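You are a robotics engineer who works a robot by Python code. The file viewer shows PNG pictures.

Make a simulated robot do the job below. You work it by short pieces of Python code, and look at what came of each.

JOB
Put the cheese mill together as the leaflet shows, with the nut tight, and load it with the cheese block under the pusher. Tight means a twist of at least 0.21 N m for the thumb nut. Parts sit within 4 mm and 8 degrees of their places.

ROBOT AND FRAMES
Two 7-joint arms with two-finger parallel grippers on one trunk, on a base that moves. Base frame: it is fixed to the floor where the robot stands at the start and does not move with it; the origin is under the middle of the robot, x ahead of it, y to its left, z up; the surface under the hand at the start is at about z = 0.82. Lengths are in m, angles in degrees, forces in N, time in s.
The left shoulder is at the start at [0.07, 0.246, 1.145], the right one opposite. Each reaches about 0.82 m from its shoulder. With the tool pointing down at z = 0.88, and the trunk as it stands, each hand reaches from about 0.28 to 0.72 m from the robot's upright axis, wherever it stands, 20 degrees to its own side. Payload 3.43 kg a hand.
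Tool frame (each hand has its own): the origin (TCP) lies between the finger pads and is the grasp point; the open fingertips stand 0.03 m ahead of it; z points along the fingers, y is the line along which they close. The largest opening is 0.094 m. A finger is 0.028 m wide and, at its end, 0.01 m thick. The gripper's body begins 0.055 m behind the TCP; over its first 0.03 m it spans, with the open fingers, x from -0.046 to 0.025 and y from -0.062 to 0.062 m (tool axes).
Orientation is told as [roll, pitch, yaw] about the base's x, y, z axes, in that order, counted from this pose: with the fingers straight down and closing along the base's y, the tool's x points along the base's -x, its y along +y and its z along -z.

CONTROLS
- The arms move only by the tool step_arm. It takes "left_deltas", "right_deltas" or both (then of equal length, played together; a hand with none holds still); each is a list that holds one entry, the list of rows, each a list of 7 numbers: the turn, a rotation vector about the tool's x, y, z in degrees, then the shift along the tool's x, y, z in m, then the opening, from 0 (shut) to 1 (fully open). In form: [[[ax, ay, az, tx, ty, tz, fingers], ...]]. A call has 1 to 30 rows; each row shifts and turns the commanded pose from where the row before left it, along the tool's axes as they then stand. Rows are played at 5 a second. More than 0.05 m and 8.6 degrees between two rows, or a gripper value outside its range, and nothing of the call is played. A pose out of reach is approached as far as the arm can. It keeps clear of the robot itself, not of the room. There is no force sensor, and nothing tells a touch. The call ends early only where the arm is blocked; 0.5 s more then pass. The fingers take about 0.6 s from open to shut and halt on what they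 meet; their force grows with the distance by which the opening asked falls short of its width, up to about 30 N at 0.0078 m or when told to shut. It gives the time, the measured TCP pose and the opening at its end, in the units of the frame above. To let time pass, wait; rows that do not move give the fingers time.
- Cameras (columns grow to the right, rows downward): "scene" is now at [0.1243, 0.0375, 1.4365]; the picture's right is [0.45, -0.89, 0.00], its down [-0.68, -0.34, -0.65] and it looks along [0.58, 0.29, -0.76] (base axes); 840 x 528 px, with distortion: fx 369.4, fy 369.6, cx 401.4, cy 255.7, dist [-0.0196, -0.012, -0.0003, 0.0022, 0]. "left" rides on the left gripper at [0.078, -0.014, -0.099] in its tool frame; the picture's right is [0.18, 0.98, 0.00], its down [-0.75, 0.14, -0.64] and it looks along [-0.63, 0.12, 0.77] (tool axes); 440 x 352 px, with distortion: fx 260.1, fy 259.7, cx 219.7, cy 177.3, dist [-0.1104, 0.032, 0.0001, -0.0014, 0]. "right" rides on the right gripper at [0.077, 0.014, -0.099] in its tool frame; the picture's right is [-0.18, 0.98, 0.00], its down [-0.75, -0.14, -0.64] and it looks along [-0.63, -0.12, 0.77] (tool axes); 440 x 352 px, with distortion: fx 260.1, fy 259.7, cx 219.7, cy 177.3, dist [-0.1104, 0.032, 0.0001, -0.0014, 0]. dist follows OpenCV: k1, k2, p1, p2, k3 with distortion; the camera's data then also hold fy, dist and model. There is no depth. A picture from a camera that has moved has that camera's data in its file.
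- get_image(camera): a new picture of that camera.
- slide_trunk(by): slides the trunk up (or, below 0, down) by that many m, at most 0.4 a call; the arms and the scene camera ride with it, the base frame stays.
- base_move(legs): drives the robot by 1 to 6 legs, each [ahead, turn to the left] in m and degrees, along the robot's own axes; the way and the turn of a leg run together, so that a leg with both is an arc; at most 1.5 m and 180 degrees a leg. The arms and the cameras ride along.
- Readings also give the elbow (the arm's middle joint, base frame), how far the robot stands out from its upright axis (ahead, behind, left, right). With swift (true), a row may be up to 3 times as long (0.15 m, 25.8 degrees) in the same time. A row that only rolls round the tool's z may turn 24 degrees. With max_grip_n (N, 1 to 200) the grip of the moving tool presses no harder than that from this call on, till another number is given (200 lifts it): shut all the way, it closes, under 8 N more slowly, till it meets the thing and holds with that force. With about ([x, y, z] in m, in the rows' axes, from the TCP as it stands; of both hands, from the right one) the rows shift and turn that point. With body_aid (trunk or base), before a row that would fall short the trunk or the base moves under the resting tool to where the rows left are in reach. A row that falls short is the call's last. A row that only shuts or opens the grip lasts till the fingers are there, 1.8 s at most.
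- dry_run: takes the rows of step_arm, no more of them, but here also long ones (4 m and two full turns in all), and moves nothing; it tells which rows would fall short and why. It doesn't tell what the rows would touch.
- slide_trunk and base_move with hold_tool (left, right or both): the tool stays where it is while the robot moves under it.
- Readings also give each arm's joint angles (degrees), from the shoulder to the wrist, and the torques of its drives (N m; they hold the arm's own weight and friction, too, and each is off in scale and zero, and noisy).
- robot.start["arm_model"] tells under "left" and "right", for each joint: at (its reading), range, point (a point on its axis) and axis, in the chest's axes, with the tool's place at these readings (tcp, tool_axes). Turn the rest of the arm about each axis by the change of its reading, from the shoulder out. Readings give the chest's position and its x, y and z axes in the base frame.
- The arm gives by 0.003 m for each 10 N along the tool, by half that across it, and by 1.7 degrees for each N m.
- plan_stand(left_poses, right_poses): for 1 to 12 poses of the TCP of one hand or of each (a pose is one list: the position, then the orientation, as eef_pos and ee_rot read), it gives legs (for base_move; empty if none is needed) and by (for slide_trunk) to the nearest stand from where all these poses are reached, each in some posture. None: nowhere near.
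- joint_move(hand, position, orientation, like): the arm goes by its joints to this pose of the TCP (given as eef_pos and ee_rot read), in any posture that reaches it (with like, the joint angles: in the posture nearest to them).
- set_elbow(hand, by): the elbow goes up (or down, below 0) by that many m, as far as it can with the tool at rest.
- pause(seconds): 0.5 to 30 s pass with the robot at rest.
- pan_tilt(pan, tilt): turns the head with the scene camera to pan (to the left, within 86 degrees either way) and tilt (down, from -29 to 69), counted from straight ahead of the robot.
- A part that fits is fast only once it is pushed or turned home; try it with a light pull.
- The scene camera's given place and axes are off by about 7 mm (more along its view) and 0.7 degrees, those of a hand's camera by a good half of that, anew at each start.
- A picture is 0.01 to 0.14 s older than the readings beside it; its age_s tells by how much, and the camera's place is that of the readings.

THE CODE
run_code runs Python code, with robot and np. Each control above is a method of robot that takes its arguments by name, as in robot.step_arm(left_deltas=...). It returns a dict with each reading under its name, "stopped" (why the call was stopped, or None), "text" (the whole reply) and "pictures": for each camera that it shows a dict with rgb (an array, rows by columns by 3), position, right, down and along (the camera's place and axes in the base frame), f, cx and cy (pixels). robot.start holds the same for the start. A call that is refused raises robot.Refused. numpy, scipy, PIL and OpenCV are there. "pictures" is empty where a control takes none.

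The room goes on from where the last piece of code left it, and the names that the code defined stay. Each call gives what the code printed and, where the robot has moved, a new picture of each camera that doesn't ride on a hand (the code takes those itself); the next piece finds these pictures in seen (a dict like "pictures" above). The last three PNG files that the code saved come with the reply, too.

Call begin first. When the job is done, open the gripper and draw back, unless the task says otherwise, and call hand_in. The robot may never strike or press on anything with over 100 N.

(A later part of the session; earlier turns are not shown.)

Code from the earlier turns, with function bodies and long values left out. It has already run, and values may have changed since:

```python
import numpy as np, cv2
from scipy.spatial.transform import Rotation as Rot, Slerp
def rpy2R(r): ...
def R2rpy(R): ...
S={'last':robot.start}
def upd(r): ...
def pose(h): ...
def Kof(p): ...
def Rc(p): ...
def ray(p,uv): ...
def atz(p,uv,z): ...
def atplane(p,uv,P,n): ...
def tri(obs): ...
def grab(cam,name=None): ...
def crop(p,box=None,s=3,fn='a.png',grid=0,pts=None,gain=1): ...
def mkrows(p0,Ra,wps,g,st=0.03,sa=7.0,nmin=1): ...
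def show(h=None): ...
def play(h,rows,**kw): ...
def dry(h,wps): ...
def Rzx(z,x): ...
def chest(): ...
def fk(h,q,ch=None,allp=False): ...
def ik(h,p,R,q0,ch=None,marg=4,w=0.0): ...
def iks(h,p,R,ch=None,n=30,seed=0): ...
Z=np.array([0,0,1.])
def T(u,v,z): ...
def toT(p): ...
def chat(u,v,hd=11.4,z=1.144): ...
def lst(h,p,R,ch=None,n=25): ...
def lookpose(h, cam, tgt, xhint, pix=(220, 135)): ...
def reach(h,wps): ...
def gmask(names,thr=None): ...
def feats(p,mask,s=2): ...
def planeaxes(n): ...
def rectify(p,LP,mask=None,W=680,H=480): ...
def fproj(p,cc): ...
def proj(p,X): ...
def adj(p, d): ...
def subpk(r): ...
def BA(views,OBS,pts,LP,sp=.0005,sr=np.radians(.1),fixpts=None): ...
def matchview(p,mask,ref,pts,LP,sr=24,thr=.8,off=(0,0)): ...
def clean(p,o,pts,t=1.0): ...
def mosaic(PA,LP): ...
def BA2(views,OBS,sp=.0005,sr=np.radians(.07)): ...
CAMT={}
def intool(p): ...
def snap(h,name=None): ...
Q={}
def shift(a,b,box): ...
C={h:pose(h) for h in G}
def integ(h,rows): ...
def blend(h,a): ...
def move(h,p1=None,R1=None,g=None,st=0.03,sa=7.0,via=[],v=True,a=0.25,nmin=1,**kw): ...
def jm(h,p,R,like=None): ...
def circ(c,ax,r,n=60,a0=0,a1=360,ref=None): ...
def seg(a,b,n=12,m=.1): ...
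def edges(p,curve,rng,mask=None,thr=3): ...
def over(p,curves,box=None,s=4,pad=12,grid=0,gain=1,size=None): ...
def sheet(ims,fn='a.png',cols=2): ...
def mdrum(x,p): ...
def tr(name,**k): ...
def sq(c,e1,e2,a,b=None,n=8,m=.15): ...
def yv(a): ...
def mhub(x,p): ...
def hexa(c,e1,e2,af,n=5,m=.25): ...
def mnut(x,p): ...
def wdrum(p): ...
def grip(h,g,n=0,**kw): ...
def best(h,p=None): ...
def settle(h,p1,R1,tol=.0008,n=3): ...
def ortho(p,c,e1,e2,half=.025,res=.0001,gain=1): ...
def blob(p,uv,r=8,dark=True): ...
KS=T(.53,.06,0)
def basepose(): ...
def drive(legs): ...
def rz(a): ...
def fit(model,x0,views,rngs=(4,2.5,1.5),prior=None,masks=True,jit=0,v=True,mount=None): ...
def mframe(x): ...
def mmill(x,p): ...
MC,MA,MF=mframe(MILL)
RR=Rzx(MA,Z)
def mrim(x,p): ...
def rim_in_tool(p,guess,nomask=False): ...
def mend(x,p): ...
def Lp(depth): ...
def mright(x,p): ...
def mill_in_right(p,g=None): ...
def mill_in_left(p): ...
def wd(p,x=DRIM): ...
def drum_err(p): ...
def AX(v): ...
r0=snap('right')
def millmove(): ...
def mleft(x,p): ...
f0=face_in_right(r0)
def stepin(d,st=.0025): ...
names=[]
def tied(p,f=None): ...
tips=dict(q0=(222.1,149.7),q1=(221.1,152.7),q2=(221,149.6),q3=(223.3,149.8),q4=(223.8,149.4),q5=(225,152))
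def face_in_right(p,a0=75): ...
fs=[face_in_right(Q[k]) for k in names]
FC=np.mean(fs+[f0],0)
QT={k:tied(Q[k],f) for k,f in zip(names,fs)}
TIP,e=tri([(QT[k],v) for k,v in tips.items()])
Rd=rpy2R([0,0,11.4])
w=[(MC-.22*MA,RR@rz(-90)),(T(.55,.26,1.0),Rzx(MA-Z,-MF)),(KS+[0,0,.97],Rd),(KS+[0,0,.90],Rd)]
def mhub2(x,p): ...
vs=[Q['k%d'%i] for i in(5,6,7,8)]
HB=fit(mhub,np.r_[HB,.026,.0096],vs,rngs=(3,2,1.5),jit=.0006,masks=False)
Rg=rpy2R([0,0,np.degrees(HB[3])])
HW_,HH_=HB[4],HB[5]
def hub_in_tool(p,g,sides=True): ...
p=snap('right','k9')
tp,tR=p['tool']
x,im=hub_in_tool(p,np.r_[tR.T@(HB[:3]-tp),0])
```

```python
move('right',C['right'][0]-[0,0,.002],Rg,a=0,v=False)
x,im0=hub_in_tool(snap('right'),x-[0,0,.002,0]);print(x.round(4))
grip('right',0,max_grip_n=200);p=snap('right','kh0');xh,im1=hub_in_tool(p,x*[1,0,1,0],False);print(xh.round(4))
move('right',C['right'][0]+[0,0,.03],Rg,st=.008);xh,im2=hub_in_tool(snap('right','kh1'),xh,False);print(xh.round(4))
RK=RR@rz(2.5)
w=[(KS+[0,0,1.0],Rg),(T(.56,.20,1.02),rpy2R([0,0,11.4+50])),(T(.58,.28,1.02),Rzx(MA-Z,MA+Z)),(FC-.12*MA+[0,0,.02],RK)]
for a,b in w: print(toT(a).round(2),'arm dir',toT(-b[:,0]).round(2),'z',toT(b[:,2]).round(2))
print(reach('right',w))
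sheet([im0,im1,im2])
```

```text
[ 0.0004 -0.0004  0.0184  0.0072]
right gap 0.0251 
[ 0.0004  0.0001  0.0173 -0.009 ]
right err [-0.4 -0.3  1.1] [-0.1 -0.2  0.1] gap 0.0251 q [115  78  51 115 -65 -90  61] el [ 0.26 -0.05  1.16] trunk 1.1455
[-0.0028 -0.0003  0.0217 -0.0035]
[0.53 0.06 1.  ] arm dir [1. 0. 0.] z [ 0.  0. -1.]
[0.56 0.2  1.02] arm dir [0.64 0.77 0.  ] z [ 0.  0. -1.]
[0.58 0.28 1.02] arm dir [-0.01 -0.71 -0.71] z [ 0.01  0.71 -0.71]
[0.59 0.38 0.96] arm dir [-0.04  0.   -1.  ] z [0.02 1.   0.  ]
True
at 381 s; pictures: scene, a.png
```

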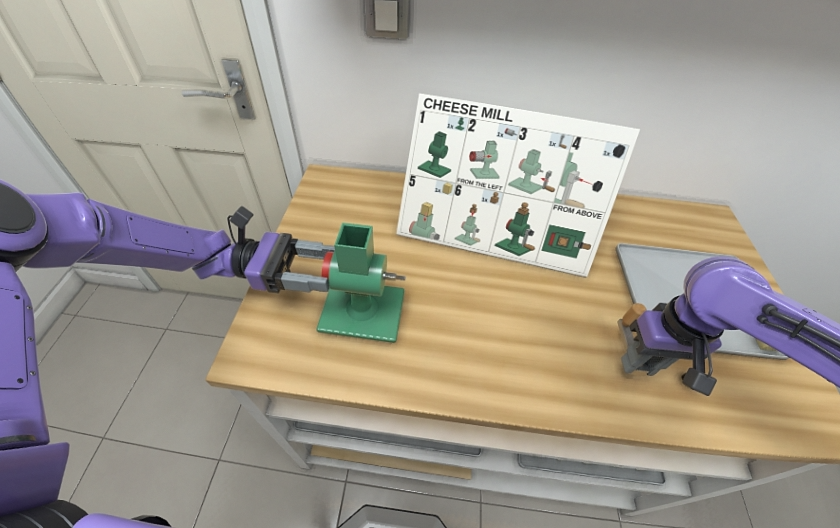

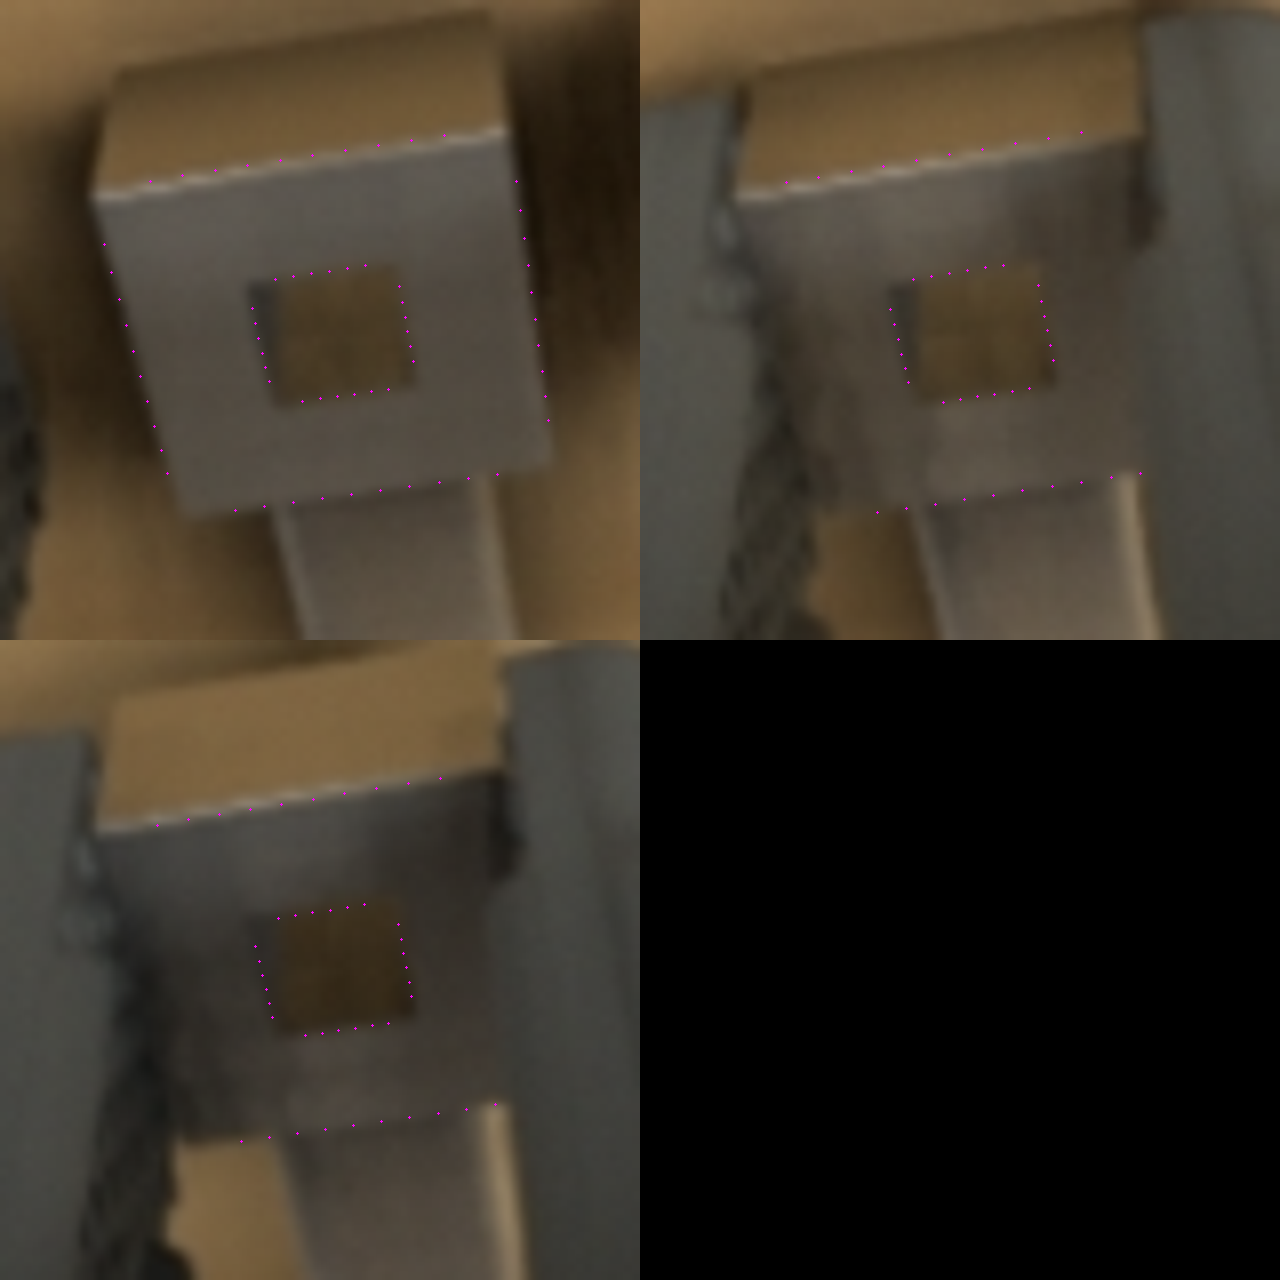

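```python
sheet([crop(Q[k],box=(175,95,275,235),s=7,fn=None,gain=1.3,grid=10) for k in('kh0','kh1')])
s=snap('scene');crop(s,box=(600,280,720,400),s=6,fn='b.png')
```

```text
at 381 s; pictures: a.png, b.png
```

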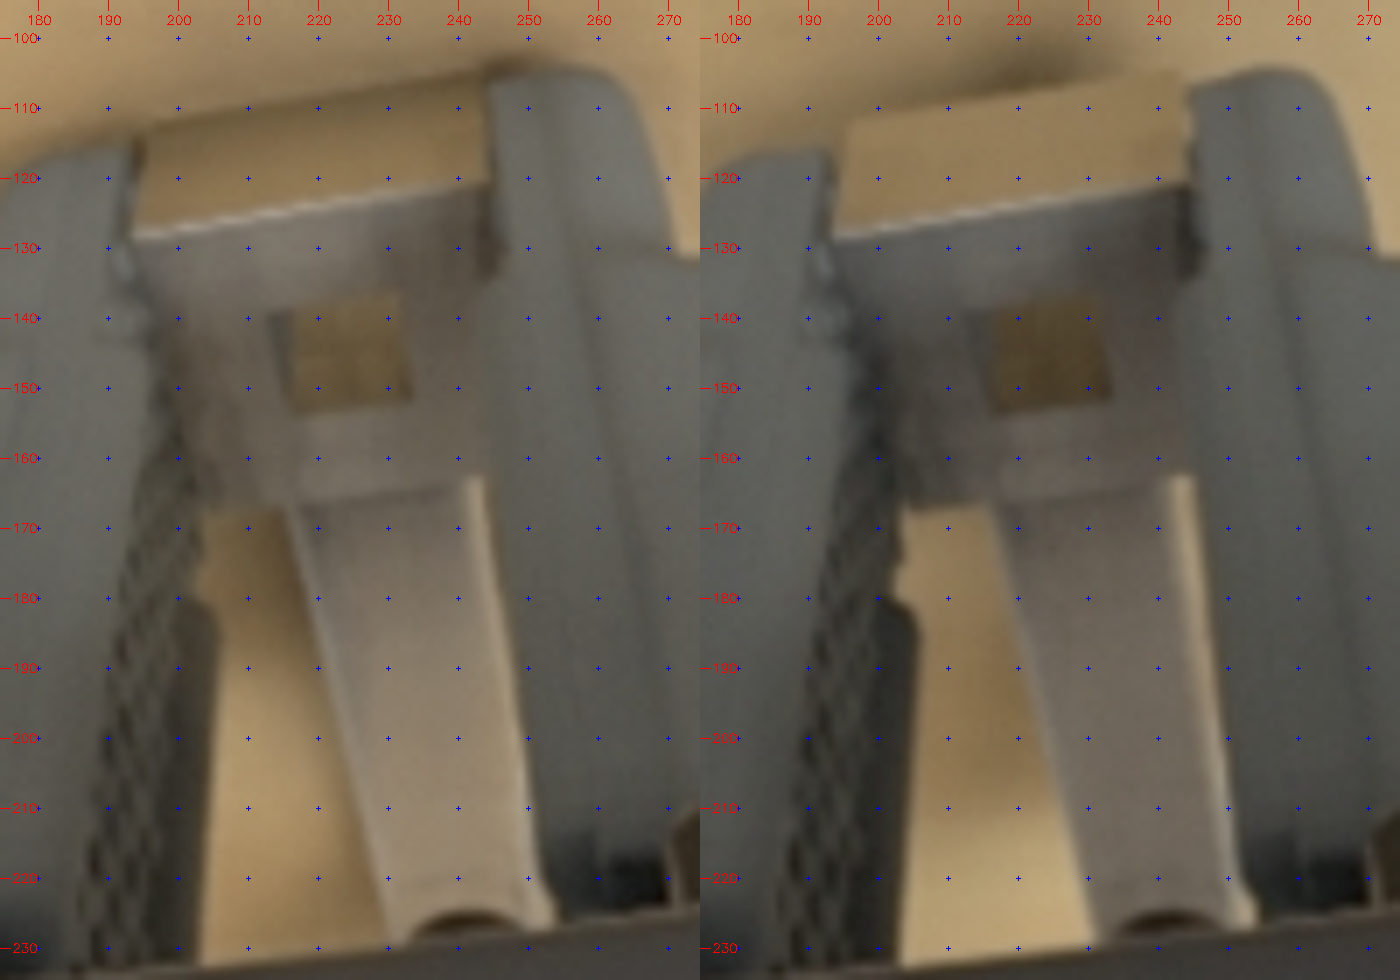

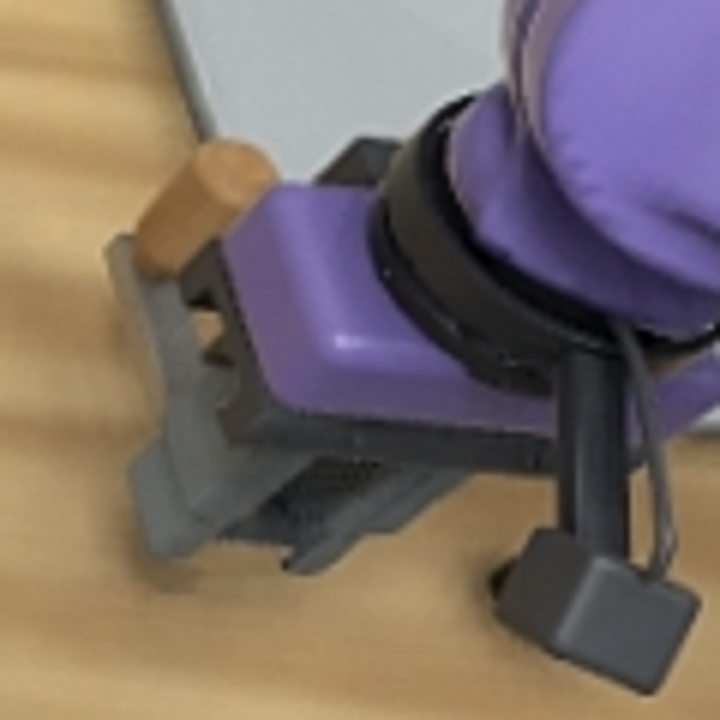

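```python
HT=np.array([.0004,.0001,.018]);HTH=.0175
mid=Slerp([0,1],Rot.from_matrix([Rg,RK]))(.5).as_matrix()
w=[(KS+[0,0,1.0],Rg),(T(.55,.18,1.02),mid),(T(.585,.30,1.0),RK),(TIP-(.018+HTH+.02)*MA-RK@(HT*[1,1,0]),RK)]
if reach('right',w): move('right',*w[-2],via=w[:-2],st=.025,sa=6);move('right',*w[-1],st=.015)
p=snap('right','j0')
sheet([crop(p,box=(150,20,300,235),s=5,fn=None,grid=10),crop(snap('scene'),box=(330,220,480,340),s=5,fn=None)])
```

```text
right err [-0.6  0.9 -1.3] [-0.1 -0.1  0.3] gap 0.0251 q [ 97  60  59 100  36 -63  77] el [0.34 0.01 1.15] trunk 1.1412
right err [-1.1  2.  -1.1] [-0.1 -0.   0.2] gap 0.0251 q [ 86  43  64  94  42 -52  63] el [0.38 0.08 1.1 ] trunk 1.1365
at 389 s; pictures: scene, a.png
```

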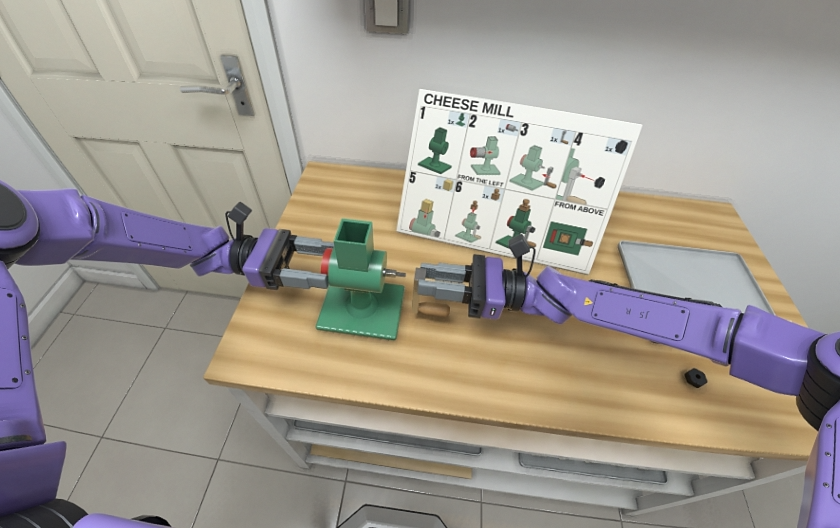

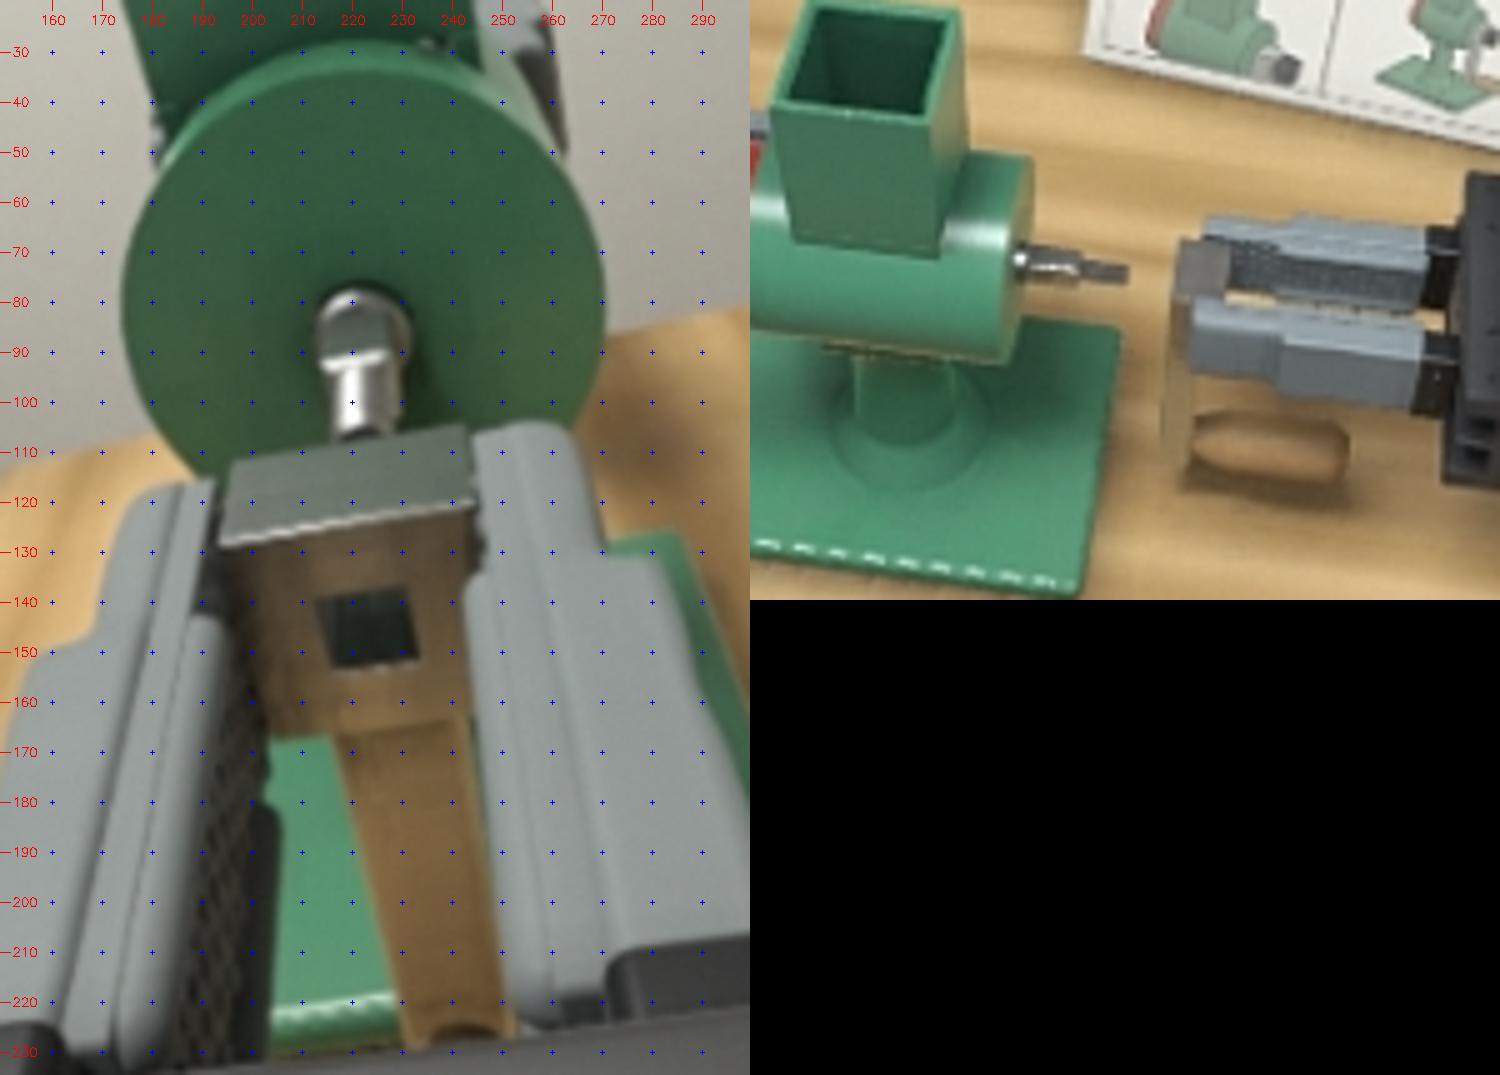

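```python
def mface(x,p):
    d=p['position']-x
    return [circ(x,MA,.035,16,62,108,ref=d),circ(x,MA,.035,16,252,298,ref=d),circ(x,MA,.035,24,-40,40,ref=d)]
def face2(p):
    return fit(mface,FC,[p],rngs=(2.5,2,1.5),v=False,prior=np.array([.003]*3),masks=False)
for k in names: print(k,AX(face2(Q[k])-face_in_right(Q[k])))
print(AX(face2(r0)-f0))
def hub_err(p):
    f=face2(p);tp,tR=p['tool'];return np.array([MF,MA,Z])@(tp+tR@(HT+[0,0,HTH])-(f+TIP-FC)),f
e,f=hub_err(p);print(AX(f-FC),(e*1e3).round(1))
q=tied(p,f)
def wshaft(): return [circ(TIP,MA,.003,12),circ(TIP+.001*MA,MA,.004,12)]+sq(TIP+.017*MA,RK[:,0],RK[:,1],.009,n=4,m=0)
sheet([over(q,mface(FC,q)+wshaft(),size=110,s=8)])
```

```text
q0 [-0. -0. -0.]
q1 [-0.1 -0.  -0.1]
q2 [-0.1 -0.   0. ]
q3 [-0. -0.  0.]
q4 [0.1 0.  0. ]
q5 [ 0.3 -0.  -0.1]
[ 0.  -0.   0.1]
[ 0.3  0.6 -1.4] [ -0.2 -18.8  -2.3]
at 389 s; pictures: a.png
```

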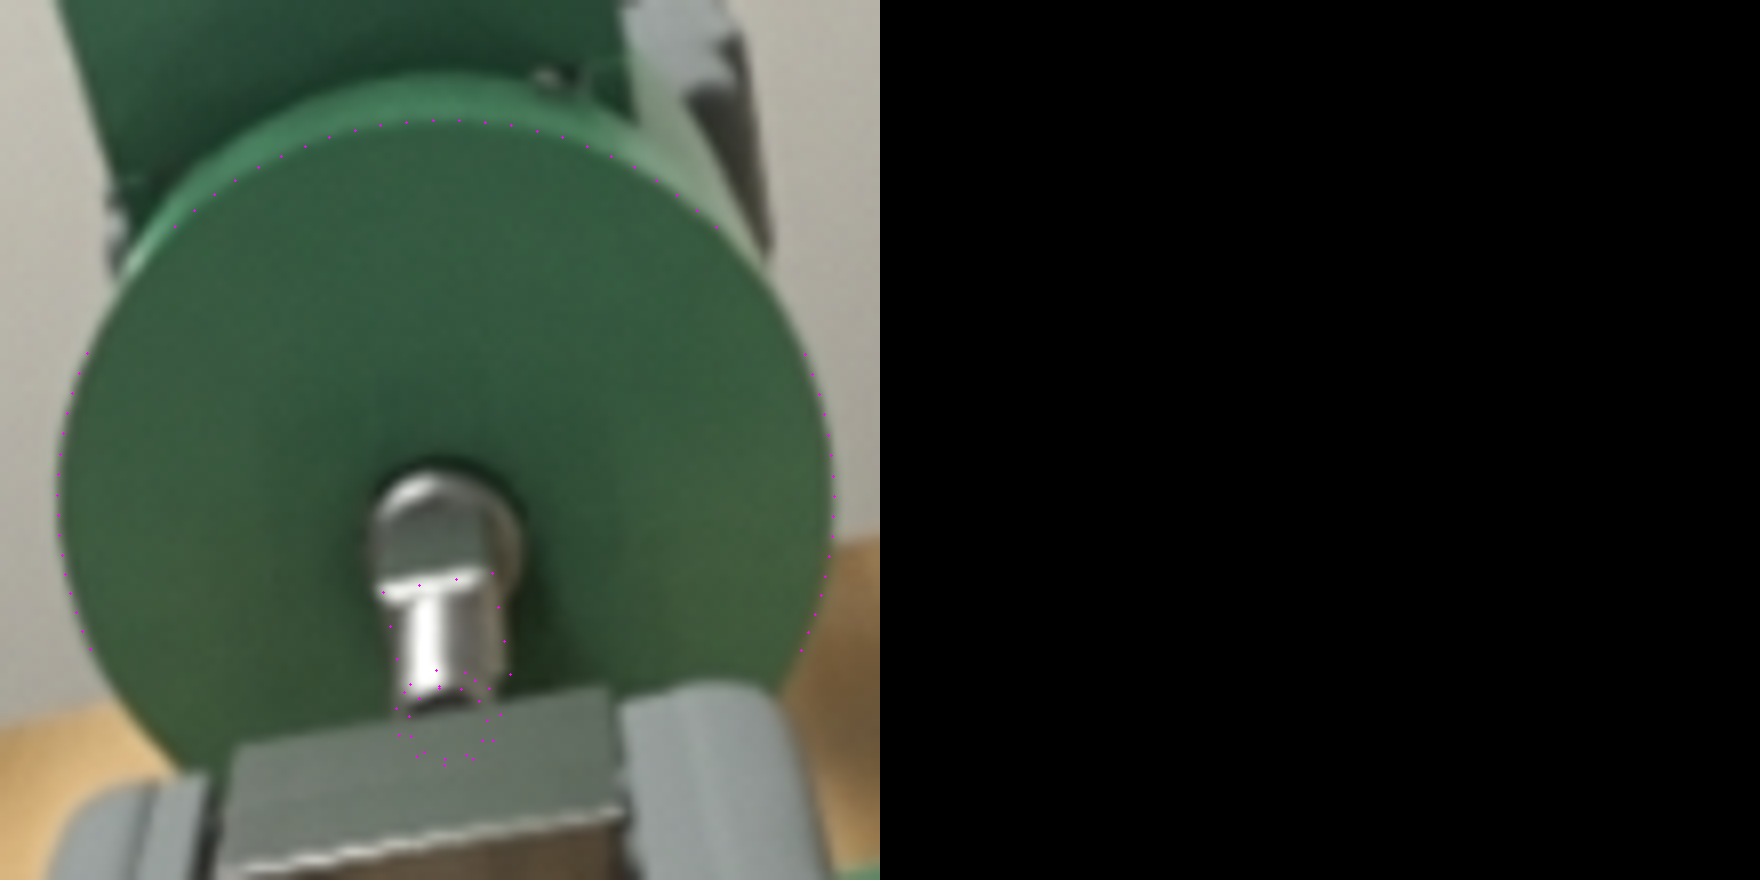

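```python
def report():
    p=snap('right');e,f=hub_err(p);b=best('right',p);l=snap('left');bl=best('left',l)
    print('hub-tip',(e*1e3).round(1),'lagR',AX(b[0]-C['right'][0]),'rotR',np.degrees(Rot.from_matrix(C['right'][1].T@b[1]).as_rotvec()).round(1),'lagL',AX(bl[0]-C['left'][0]),'face',AX(f-FC),'t7',S['last']['right_joint torques'][4:])
    return p,e
def adv(dy,e=None,k=.8,R=None):
    d=dy*MA
    if e is not None: d=d-k*(e[0]*MF+e[2]*Z)
    move('right',C['right'][0]+d,RK if R is None else R,a=0,v=False,st=.003)
adv(.012,e);p,e=report()
adv(-e[1]-.002,e);p,e=report()
for i in range(4):
    if np.hypot(e[0],e[2])<.0005: break
    adv(0,e,.7);p,e=report()
sheet([crop(p,box=(160,30,290,185),s=5,fn=None),crop(snap('scene'),box=(350,235,450,325),s=7,fn=None)])
```

```text
hub-tip [-0.  -9.3 -0. ] lagR [-0.9 -1.2 -1.9] rotR [ 0.1 -0.1 -0. ] lagL [-1.3  0.3  1.1] face [-1.1  1.  -0.1] t7 [0.36, -0.3, 0.06]
hub-tip [ 0.5 -2.8  1. ] lagR [-0.4 -2.5 -0.8] rotR [ 0.2  0.1 -0. ] lagL [-1.3  0.3  1.2] face [-1.6  0.3  1.1] t7 [0.04, -0.3, 0.07]
hub-tip [ 0.3 -2.6  1.1] lagR [-0.3 -2.4  0. ] rotR [ 0.   0.1 -0. ] lagL [-1.3  0.3  1.2] face [-1.6  0.3  1.2] t7 [0.06, -0.22, 0.12]
hub-tip [ 0.2 -2.6  1.2] lagR [ 0.5 -2.6 -0.1] rotR [-0.1  0.1 -0. ] lagL [-1.3  0.4  1.2] face [-0.3 -0.3 -0.7] t7 [0.02, -0.38, 0.04]
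hub-tip [ 0.2 -2.5  1.1] lagR [ 0.3 -2.7  0.3] rotR [-0.   0.2 -0.1] lagL [-0.6 -0.4  1.3] face [-0.8 -0.6 -1.2] t7 [-0.17, -0.22, 0.1]
hub-tip [ 0.1 -2.5  1. ] lagR [ 0.9 -2.6  0.6] rotR [-0.1  0.4 -0.2] lagL [-0.5 -0.2  1.6] face [ 0.2 -0.5 -1.8] t7 [-0.34, -0.15, 0.11]
at 393 s; pictures: scene, a.png
```

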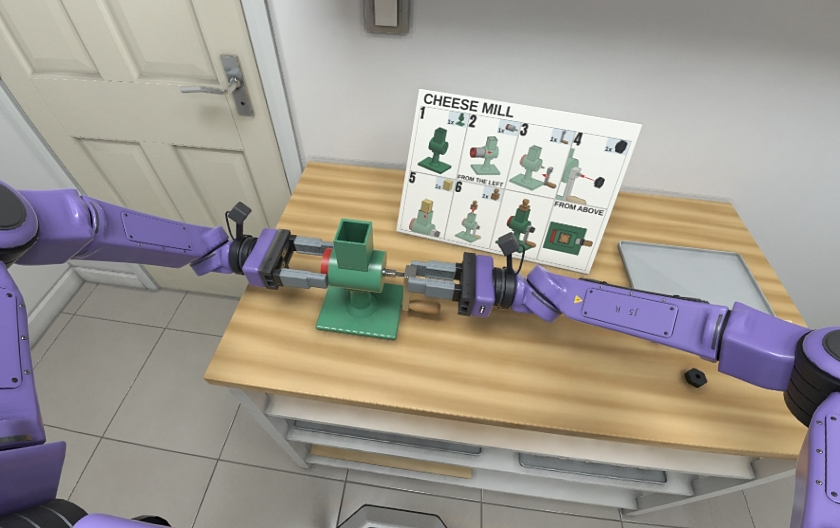

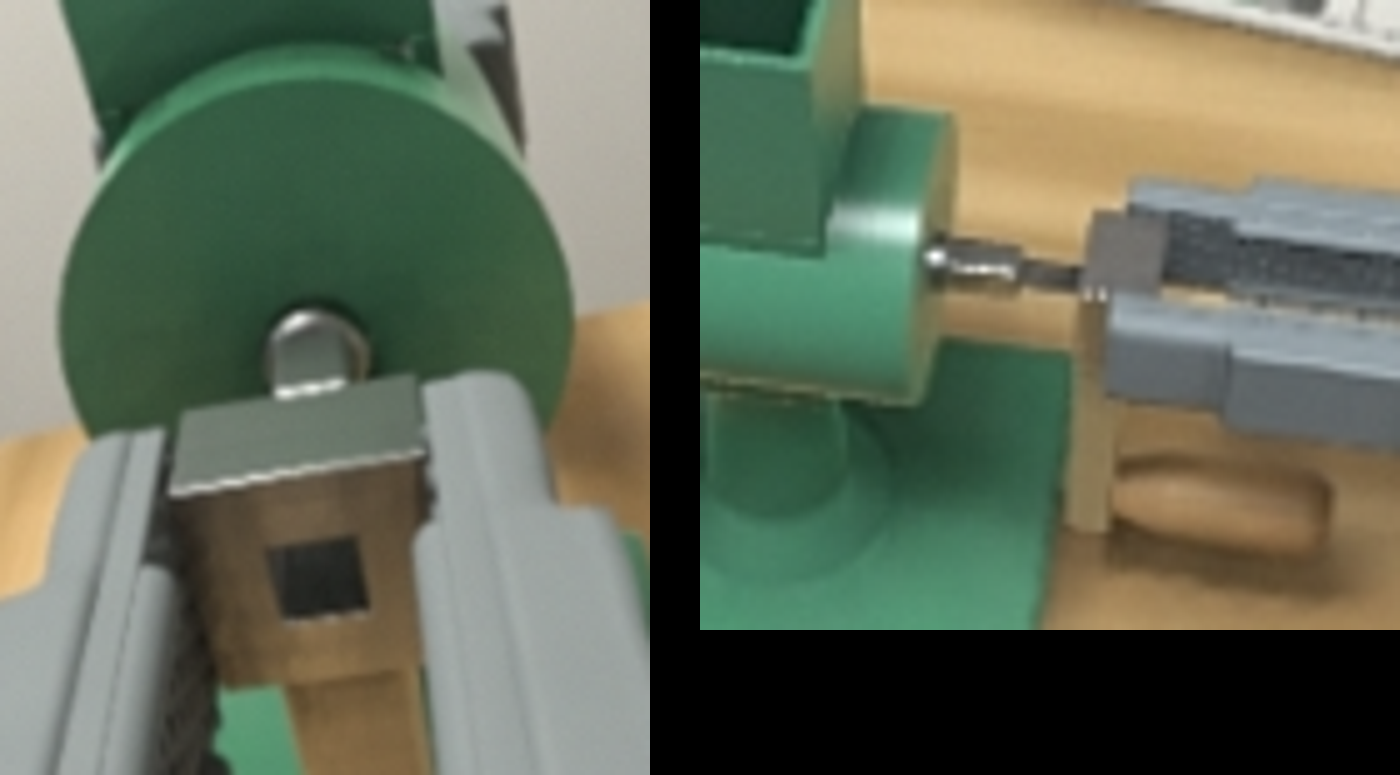

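```python
HTH=.020
move('right',C['right'][0]-.005*MA+.002*Z,RK,a=0,v=False,st=.003);p,e=report()
for i in range(5):
    if np.hypot(e[0],e[2])<.00035: break
    adv(0,e,.7);p,e=report()
```

```text
hub-tip [-0.5 -3.2  0.8] lagR [-0.2 -0.3  0.2] rotR [-0.1 -0.  -0. ] lagL [-0.6 -0.3  1.3] face [-0.5  0.5 -0.3] t7 [0.34, -0.47, 0.05]
hub-tip [-0.1 -3.   0.5] lagR [-0.1 -0.1  0.4] rotR [ 0. -0. -0.] lagL [-0.5 -0.3  1.3] face [-0.5  0.5 -0.3] t7 [0.44, -0.43, 0.05]
hub-tip [ 0.4 -3.2  0.3] lagR [0.8 0.6 0.7] rotR [ 0.  -0.1 -0. ] lagL [-0.5 -0.3  1.3] face [ 0.6  0.7 -0. ] t7 [0.36, -0.45, 0.17]
hub-tip [ 0.1 -3.1 -0.4] lagR [ 1.1  0.5 -0. ] rotR [ 0. -0.  0.] lagL [-0.5 -0.3  1.2] face [ 0.9  0.9 -0.9] t7 [0.36, -0.3, 0.05]
hub-tip [-0.1 -3.  -0.5] lagR [ 1.1  0.6 -0.4] rotR [ 0. -0.  0.] lagL [-0.5 -0.3  1.2] face [ 1.   1.  -0.9] t7 [0.32, -0.41, 0.13]
hub-tip [-0.6 -2.7 -0.1] lagR [-0.5  0.6  0.4] rotR [ 0. -0.  0.] lagL [-0.5 -0.3  1.2] face [-1.   1.1  0.6] t7 [0.29, -0.42, 0.09]
at 396 s; pictures: scene
```

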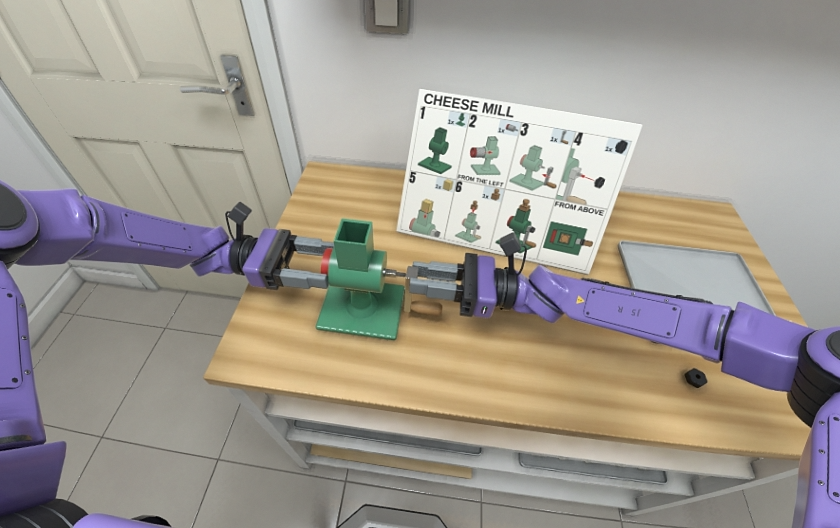

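```python
def lagR():
    return (best('right')[0]-C['right'][0])@MA
for i in range(5):
    adv(.0015,e,.5 if e[1]<0.0005 else 0);p,e=report()
    if lagR()<-.0015: break
sheet([crop(p,box=(160,30,290,185),s=5,fn=None),crop(snap('scene'),box=(350,235,450,325),s=7,fn=None)])
```

```text
hub-tip [-0.5 -1.1  0.3] lagR [-0.4  0.6  0.5] rotR [ 0.1 -0.   0. ] lagL [-0.5 -0.3  1.2] face [0.  1.2 0.2] t7 [0.34, -0.37, 0.05]
hub-tip [-0.2 -0.8  0.5] lagR [-0.3 -0.5  0.7] rotR [ 0.   0.1 -0.1] lagL [-0.6 -0.3  1.3] face [0.  1.3 0.1] t7 [0.22, -0.33, 0.09]
hub-tip [-0.  -0.3  0.7] lagR [-0.2 -2.6  0.4] rotR [-0.1  0.3 -0.1] lagL [-0.7  0.5  0.8] face [-1.  -1.  -1.1] t7 [0.07, -0.11, 0.03]
at 398 s; pictures: scene, a.png
```

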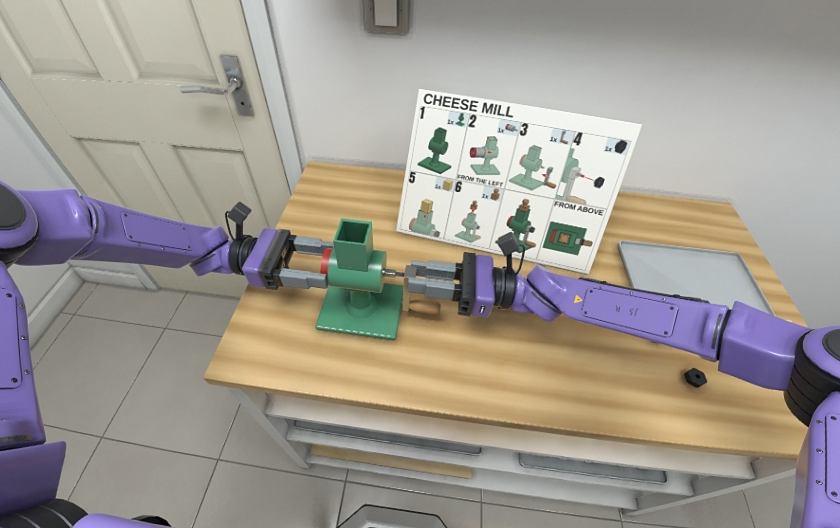

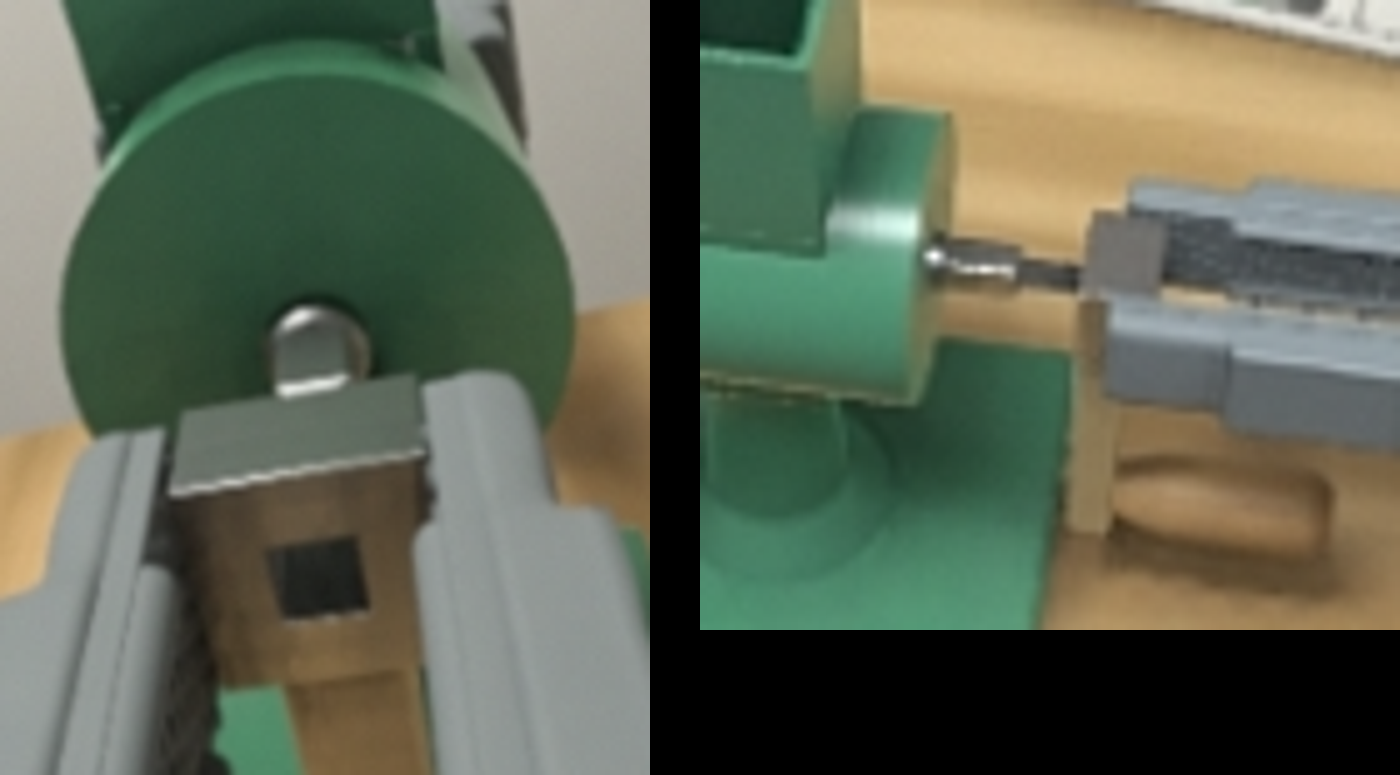

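```python
pc=p;ec=e.copy()
move('right',C['right'][0]-.005*MA,RK,a=0,v=False,st=.003);p,e=report()
t=intool(p)
def mtop(x,p):
    return [seg([.0131,-.0127,x[0]],[.0131,.0127,x[0]],14),seg([.0131,-.0127,x[1]],[.0131,.0127,x[1]],14)]
for im in (t,intool(Q['j0']),intool(Q['kh0'])): xx_=fit(mtop,[.018,.037],[im],rngs=(3,2,1.5),masks=False)
print(CAMT['right']['position'],'inner face by contact',.018+.020+.0008)
sheet([over(t,mtop(xx_,t),size=70,s=10)])
```

```text
hub-tip [ 0.3 -2.9 -0.8] lagR [ 0.1  0.6 -1.4] rotR [ 0.  -0.1  0. ] lagL [-0.6  0.2  0.6] face [ 0.   0.7 -1.1] t7 [0.27, -0.24, 0.07]
n 27 med 0.12 x [0.0155 0.0339] sd [0.0001 0.0001]
n 27 med 0.1 x [0.0155 0.0339] sd [0.0001 0.0001]
n 28 med 0.07 x [0.0153 0.0338] sd [0.0001 0.0001]
[ 0.07107091  0.01261709 -0.09269573] inner face by contact 0.0388
at 399 s; pictures: scene, a.png
```

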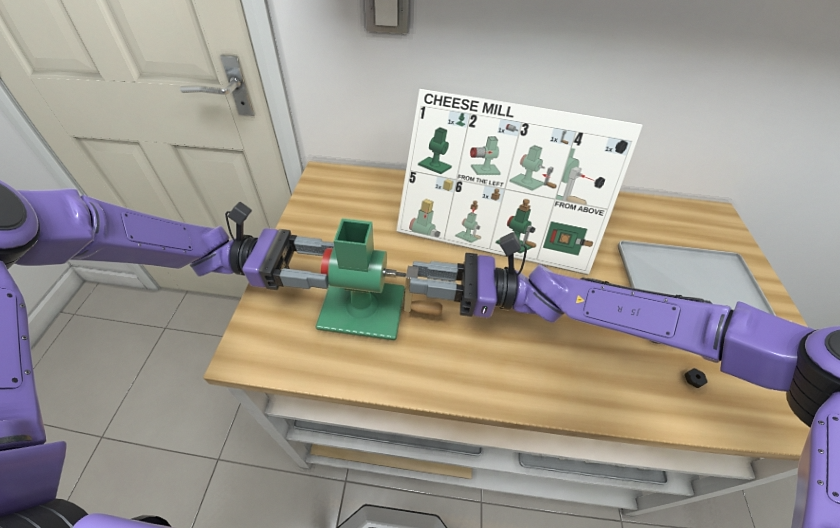

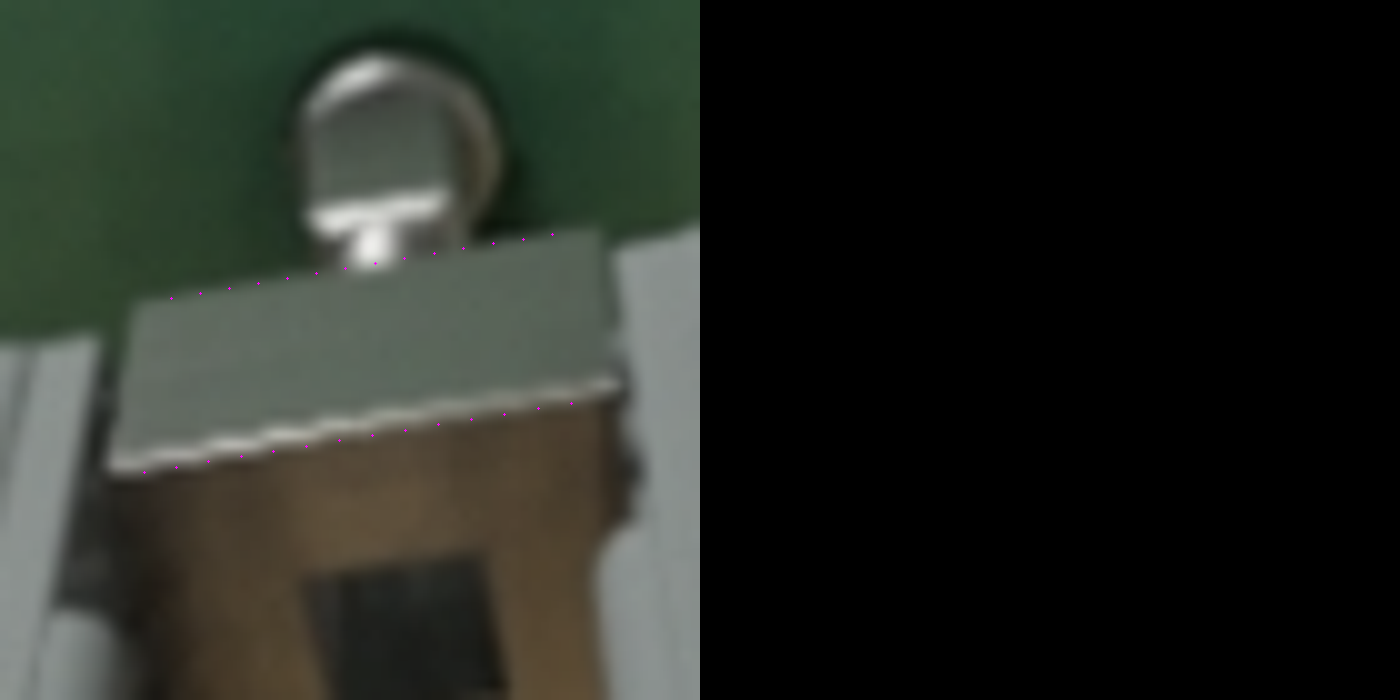

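```python
HT=np.array([-.0013,-.0002,.0205]);HTH=.018
def centre(tol=.0004,n=6,y=None,off=(0,0)):
    p,e=report()
    for i in range(n):
        e2=e-np.array([off[0],0,off[1]])
        if np.hypot(e2[0],e2[2])<tol and (y is None or abs(e[1]-y)<.0008): break
        adv(0 if y is None else .7*(y-e[1]),e2,.7);p,e=report()
    return p,e
p,e=centre(y=-.0015)
print('go')
for i in range(4):
    adv(.0015,e,.4 if e[1]<0.0 else 0);p,e=report()
    if lagR()<-.0012: break
```

```text
hub-tip [-0.1 -2.4 -2.5] lagR [ 0.1  0.6 -1.4] rotR [ 0.  -0.1  0. ] lagL [-0.6  0.2  0.6] face [ 0.   0.7 -1.1] t7 [0.27, -0.24, 0.07]
hub-tip [ 0.4 -2.5 -1.1] lagR [ 0.6 -0.6 -1.3] rotR [-0. -0.  0.] lagL [-0.6  0.2  0.6] face [ 0.6 -0.9 -0.5] t7 [0.31, -0.3, 0.17]
hub-tip [-0.1 -1.9  0.4] lagR [0.6 0.5 0.4] rotR [ 0.  -0.1  0. ] lagL [-0.6  0.2  0.6] face [0.8 0.7 0.5] t7 [0.22, -0.3, 0.11]
hub-tip [ 0.1 -1.5  0.2] lagR [0.8 0.7 0.3] rotR [ 0.1 -0.1  0.1] lagL [-0.6  0.2  0.6] face [0.9 0.8 0.4] t7 [0.36, -0.41, 0.07]
go
hub-tip [ 0.4 -1.  -0.3] lagR [ 0.4 -0.9 -0.7] rotR [-0.  -0.   0.1] lagL [-0.6  0.2  0.6] face [-0.7  0.4 -1.3] t7 [0.39, -0.45, 0.09]
hub-tip [-0.4  0.7 -0.2] lagR [-0.8 -1.8 -0.1] rotR [ 0.  0. -0.] lagL [-0.6  0.2  0.6] face [-1.1 -0.6  0.3] t7 [0.27, -0.45, 0.08]
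at 402 s; pictures: scene
```

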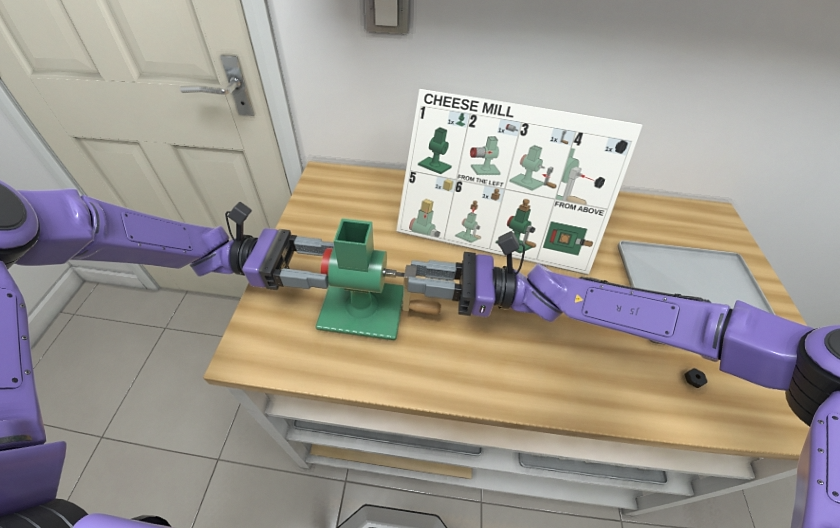

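```python
y0=e[1];c0=C['right'][0]@MA
for i in range(6):
    adv(.002,e,.3);p,e=report()
    short=(C['right'][0]@MA-c0)-(e[1]-y0);print('  short',round(short*1e3,1))
    if short>.002: break
sheet([crop(p,box=(160,30,290,185),s=5,fn=None),crop(snap('scene'),box=(350,235,450,325),s=7,fn=None)])
```

```text
hub-tip [-0.6  3.2  0.1] lagR [-0.7 -1.1 -0.6] rotR [0. 0. 0.] lagL [-0.6  0.2  0.6] face [-2.   0.4 -0.2] t7 [0.33, -0.29, 0.06]
  short -0.6
hub-tip [-0.4  5.7  0.6] lagR [-0.2  0.2 -0.3] rotR [ 0. -0.  0.] lagL [-0.6  0.2  0.6] face [-0.4 -1.  -0.8] t7 [0.33, -0.33, 0.1]
  short -1.1
hub-tip [-0.1  7.2  0.1] lagR [ 0.2 -0.1 -1. ] rotR [0.1 0.  0. ] lagL [-0.6  0.2  0.5] face [ 0.9  0.7 -1.7] t7 [0.31, -0.24, 0.04]
  short -0.6
hub-tip [-0.2  9.7  0.6] lagR [-0.5 -0.2 -0.2] rotR [ 0.1 -0.   0. ] lagL [-0.6  0.2  0.6] face [-0.7 -0.3 -0.8] t7 [0.33, -0.36, 0.03]
  short -1.0
hub-tip [ 0.7 11.4  1.3] lagR [0.9 0.1 1.3] rotR [ 0.1 -0.   0. ] lagL [-0.6  0.2  0.6] face [-0.  -0.2 -0.2] t7 [0.29, -0.3, 0.05]
  short -0.7
hub-tip [ 0.2 12.8  0.8] lagR [ 0.4 -1.2  0.1] rotR [ 0.1 -0.   0.1] lagL [-0.6  0.2  0.6] face [-0.6 -0.3 -1.8] t7 [0.31, -0.34, 0.04]
  short -0.1
at 406 s; pictures: scene, a.png
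```

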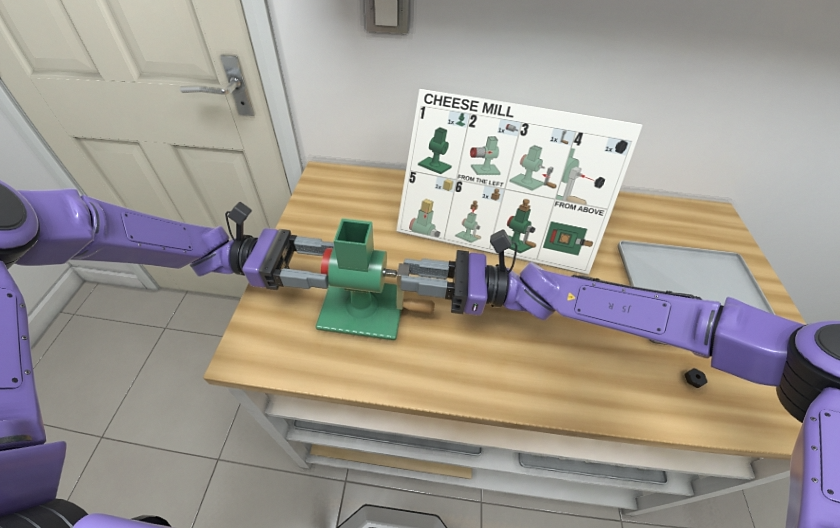

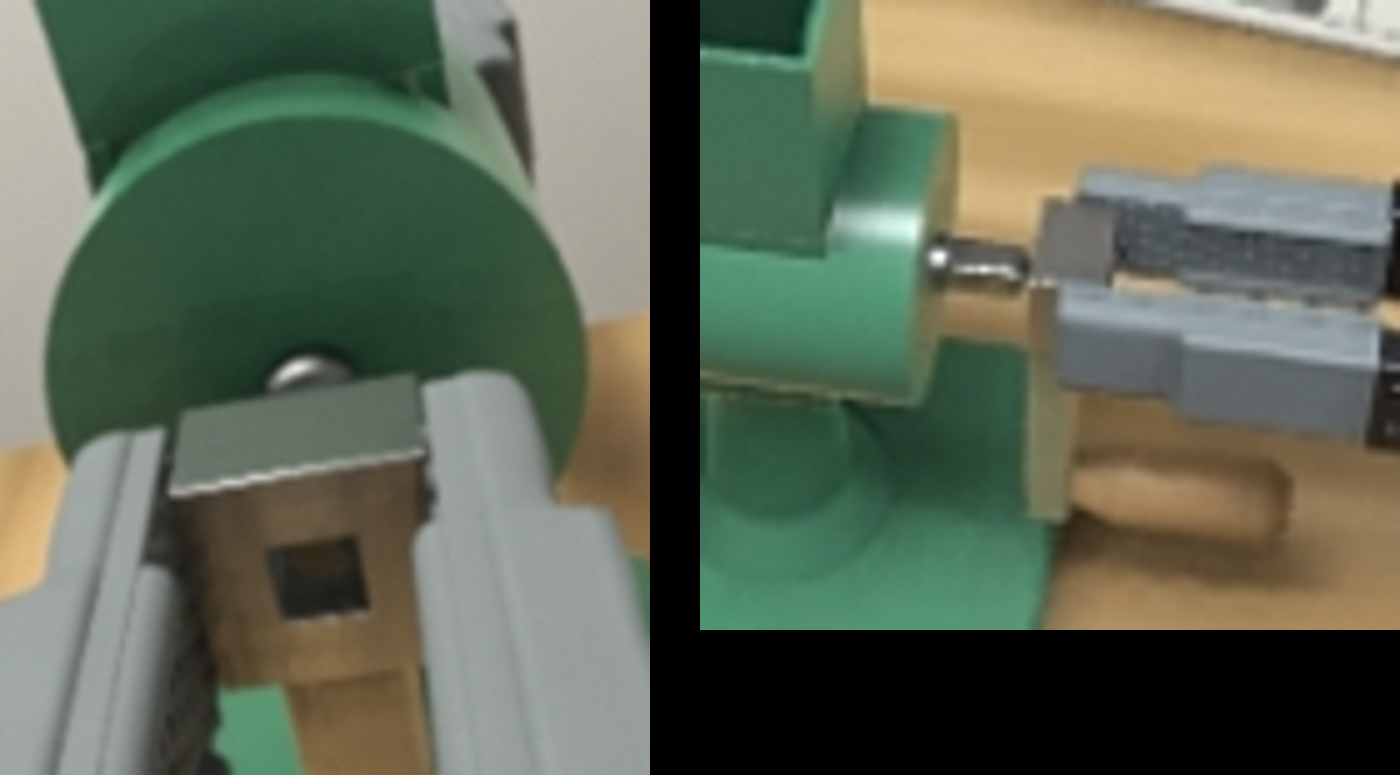

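```python
OFF=np.array([0,0,.0005])
for i in range(7):
    adv(.0015,e-OFF,.5 if e[1]<.0155 else .2);p,e=report()
    short=(C['right'][0]@MA-c0)-(e[1]-y0);print('  short',round(short*1e3,1))
    if short>.0015: break
sheet([crop(p,box=(160,30,290,185),s=5,fn=None),crop(snap('scene'),box=(350,235,450,325),s=7,fn=None)])
```

```text
hub-tip [ 0.1 15.2  0.3] lagR [0.2 0.3 0.6] rotR [ 0.1 -0.  -0. ] lagL [-0.6  0.2  0.5] face [-0.9  0.3 -0.1] t7 [0.34, -0.38, 0.05]
  short -1.1
hub-tip [-0.4 16.6  0.7] lagR [0.1 0.  0.6] rotR [ 0. -0. -0.] lagL [-0.6  0.2  0.6] face [ 0.   1.1 -0.7] t7 [0.27, -0.3, 0.06]
  short -0.9
hub-tip [-0.3 17.   0.6] lagR [ 0.2 -1.   0.6] rotR [ 0.1  0.  -0. ] lagL [-0.6  0.3  0.6] face [ 0.1  1.2 -0.6] t7 [0.31, -0.24, 0.05]
  short 0.1
hub-tip [-0.2 19.7  0.9] lagR [-0.5 -0.4  0.2] rotR [ 0. -0. -0.] lagL [-0.6  0.2  0.5] face [-0.7  0.2 -1.3] t7 [0.27, -0.38, 0.01]
  short -1.0
hub-tip [-0.2 21.1  0.9] lagR [0.3 0.3 1.3] rotR [ 0.1  0.  -0.1] lagL [-0.6  0.3  0.6] face [-0.8  0.2 -0.3] t7 [0.09, -0.3, 0.06]
  short -0.9
hub-tip [-0.2 21.1  0.9] lagR [ 0.2 -1.2  1.4] rotR [-0.   0.1 -0. ] lagL [-0.5  0.2  0.6] face [-0.9  0.2 -0.2] t7 [0.01, -0.3, 0.05]
  short 0.6
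hub-tip [-0.2 23.1  0.9] lagR [-0.7 -1.3  1.5] rotR [0.1 0.2 0.1] lagL [-0.6  0.3  0.6] face [-0.4 -0.5  0.4] t7 [-0.07, -0.16, 0.05]
  short 0.1
at 410 s; pictures: scene, a.png
```

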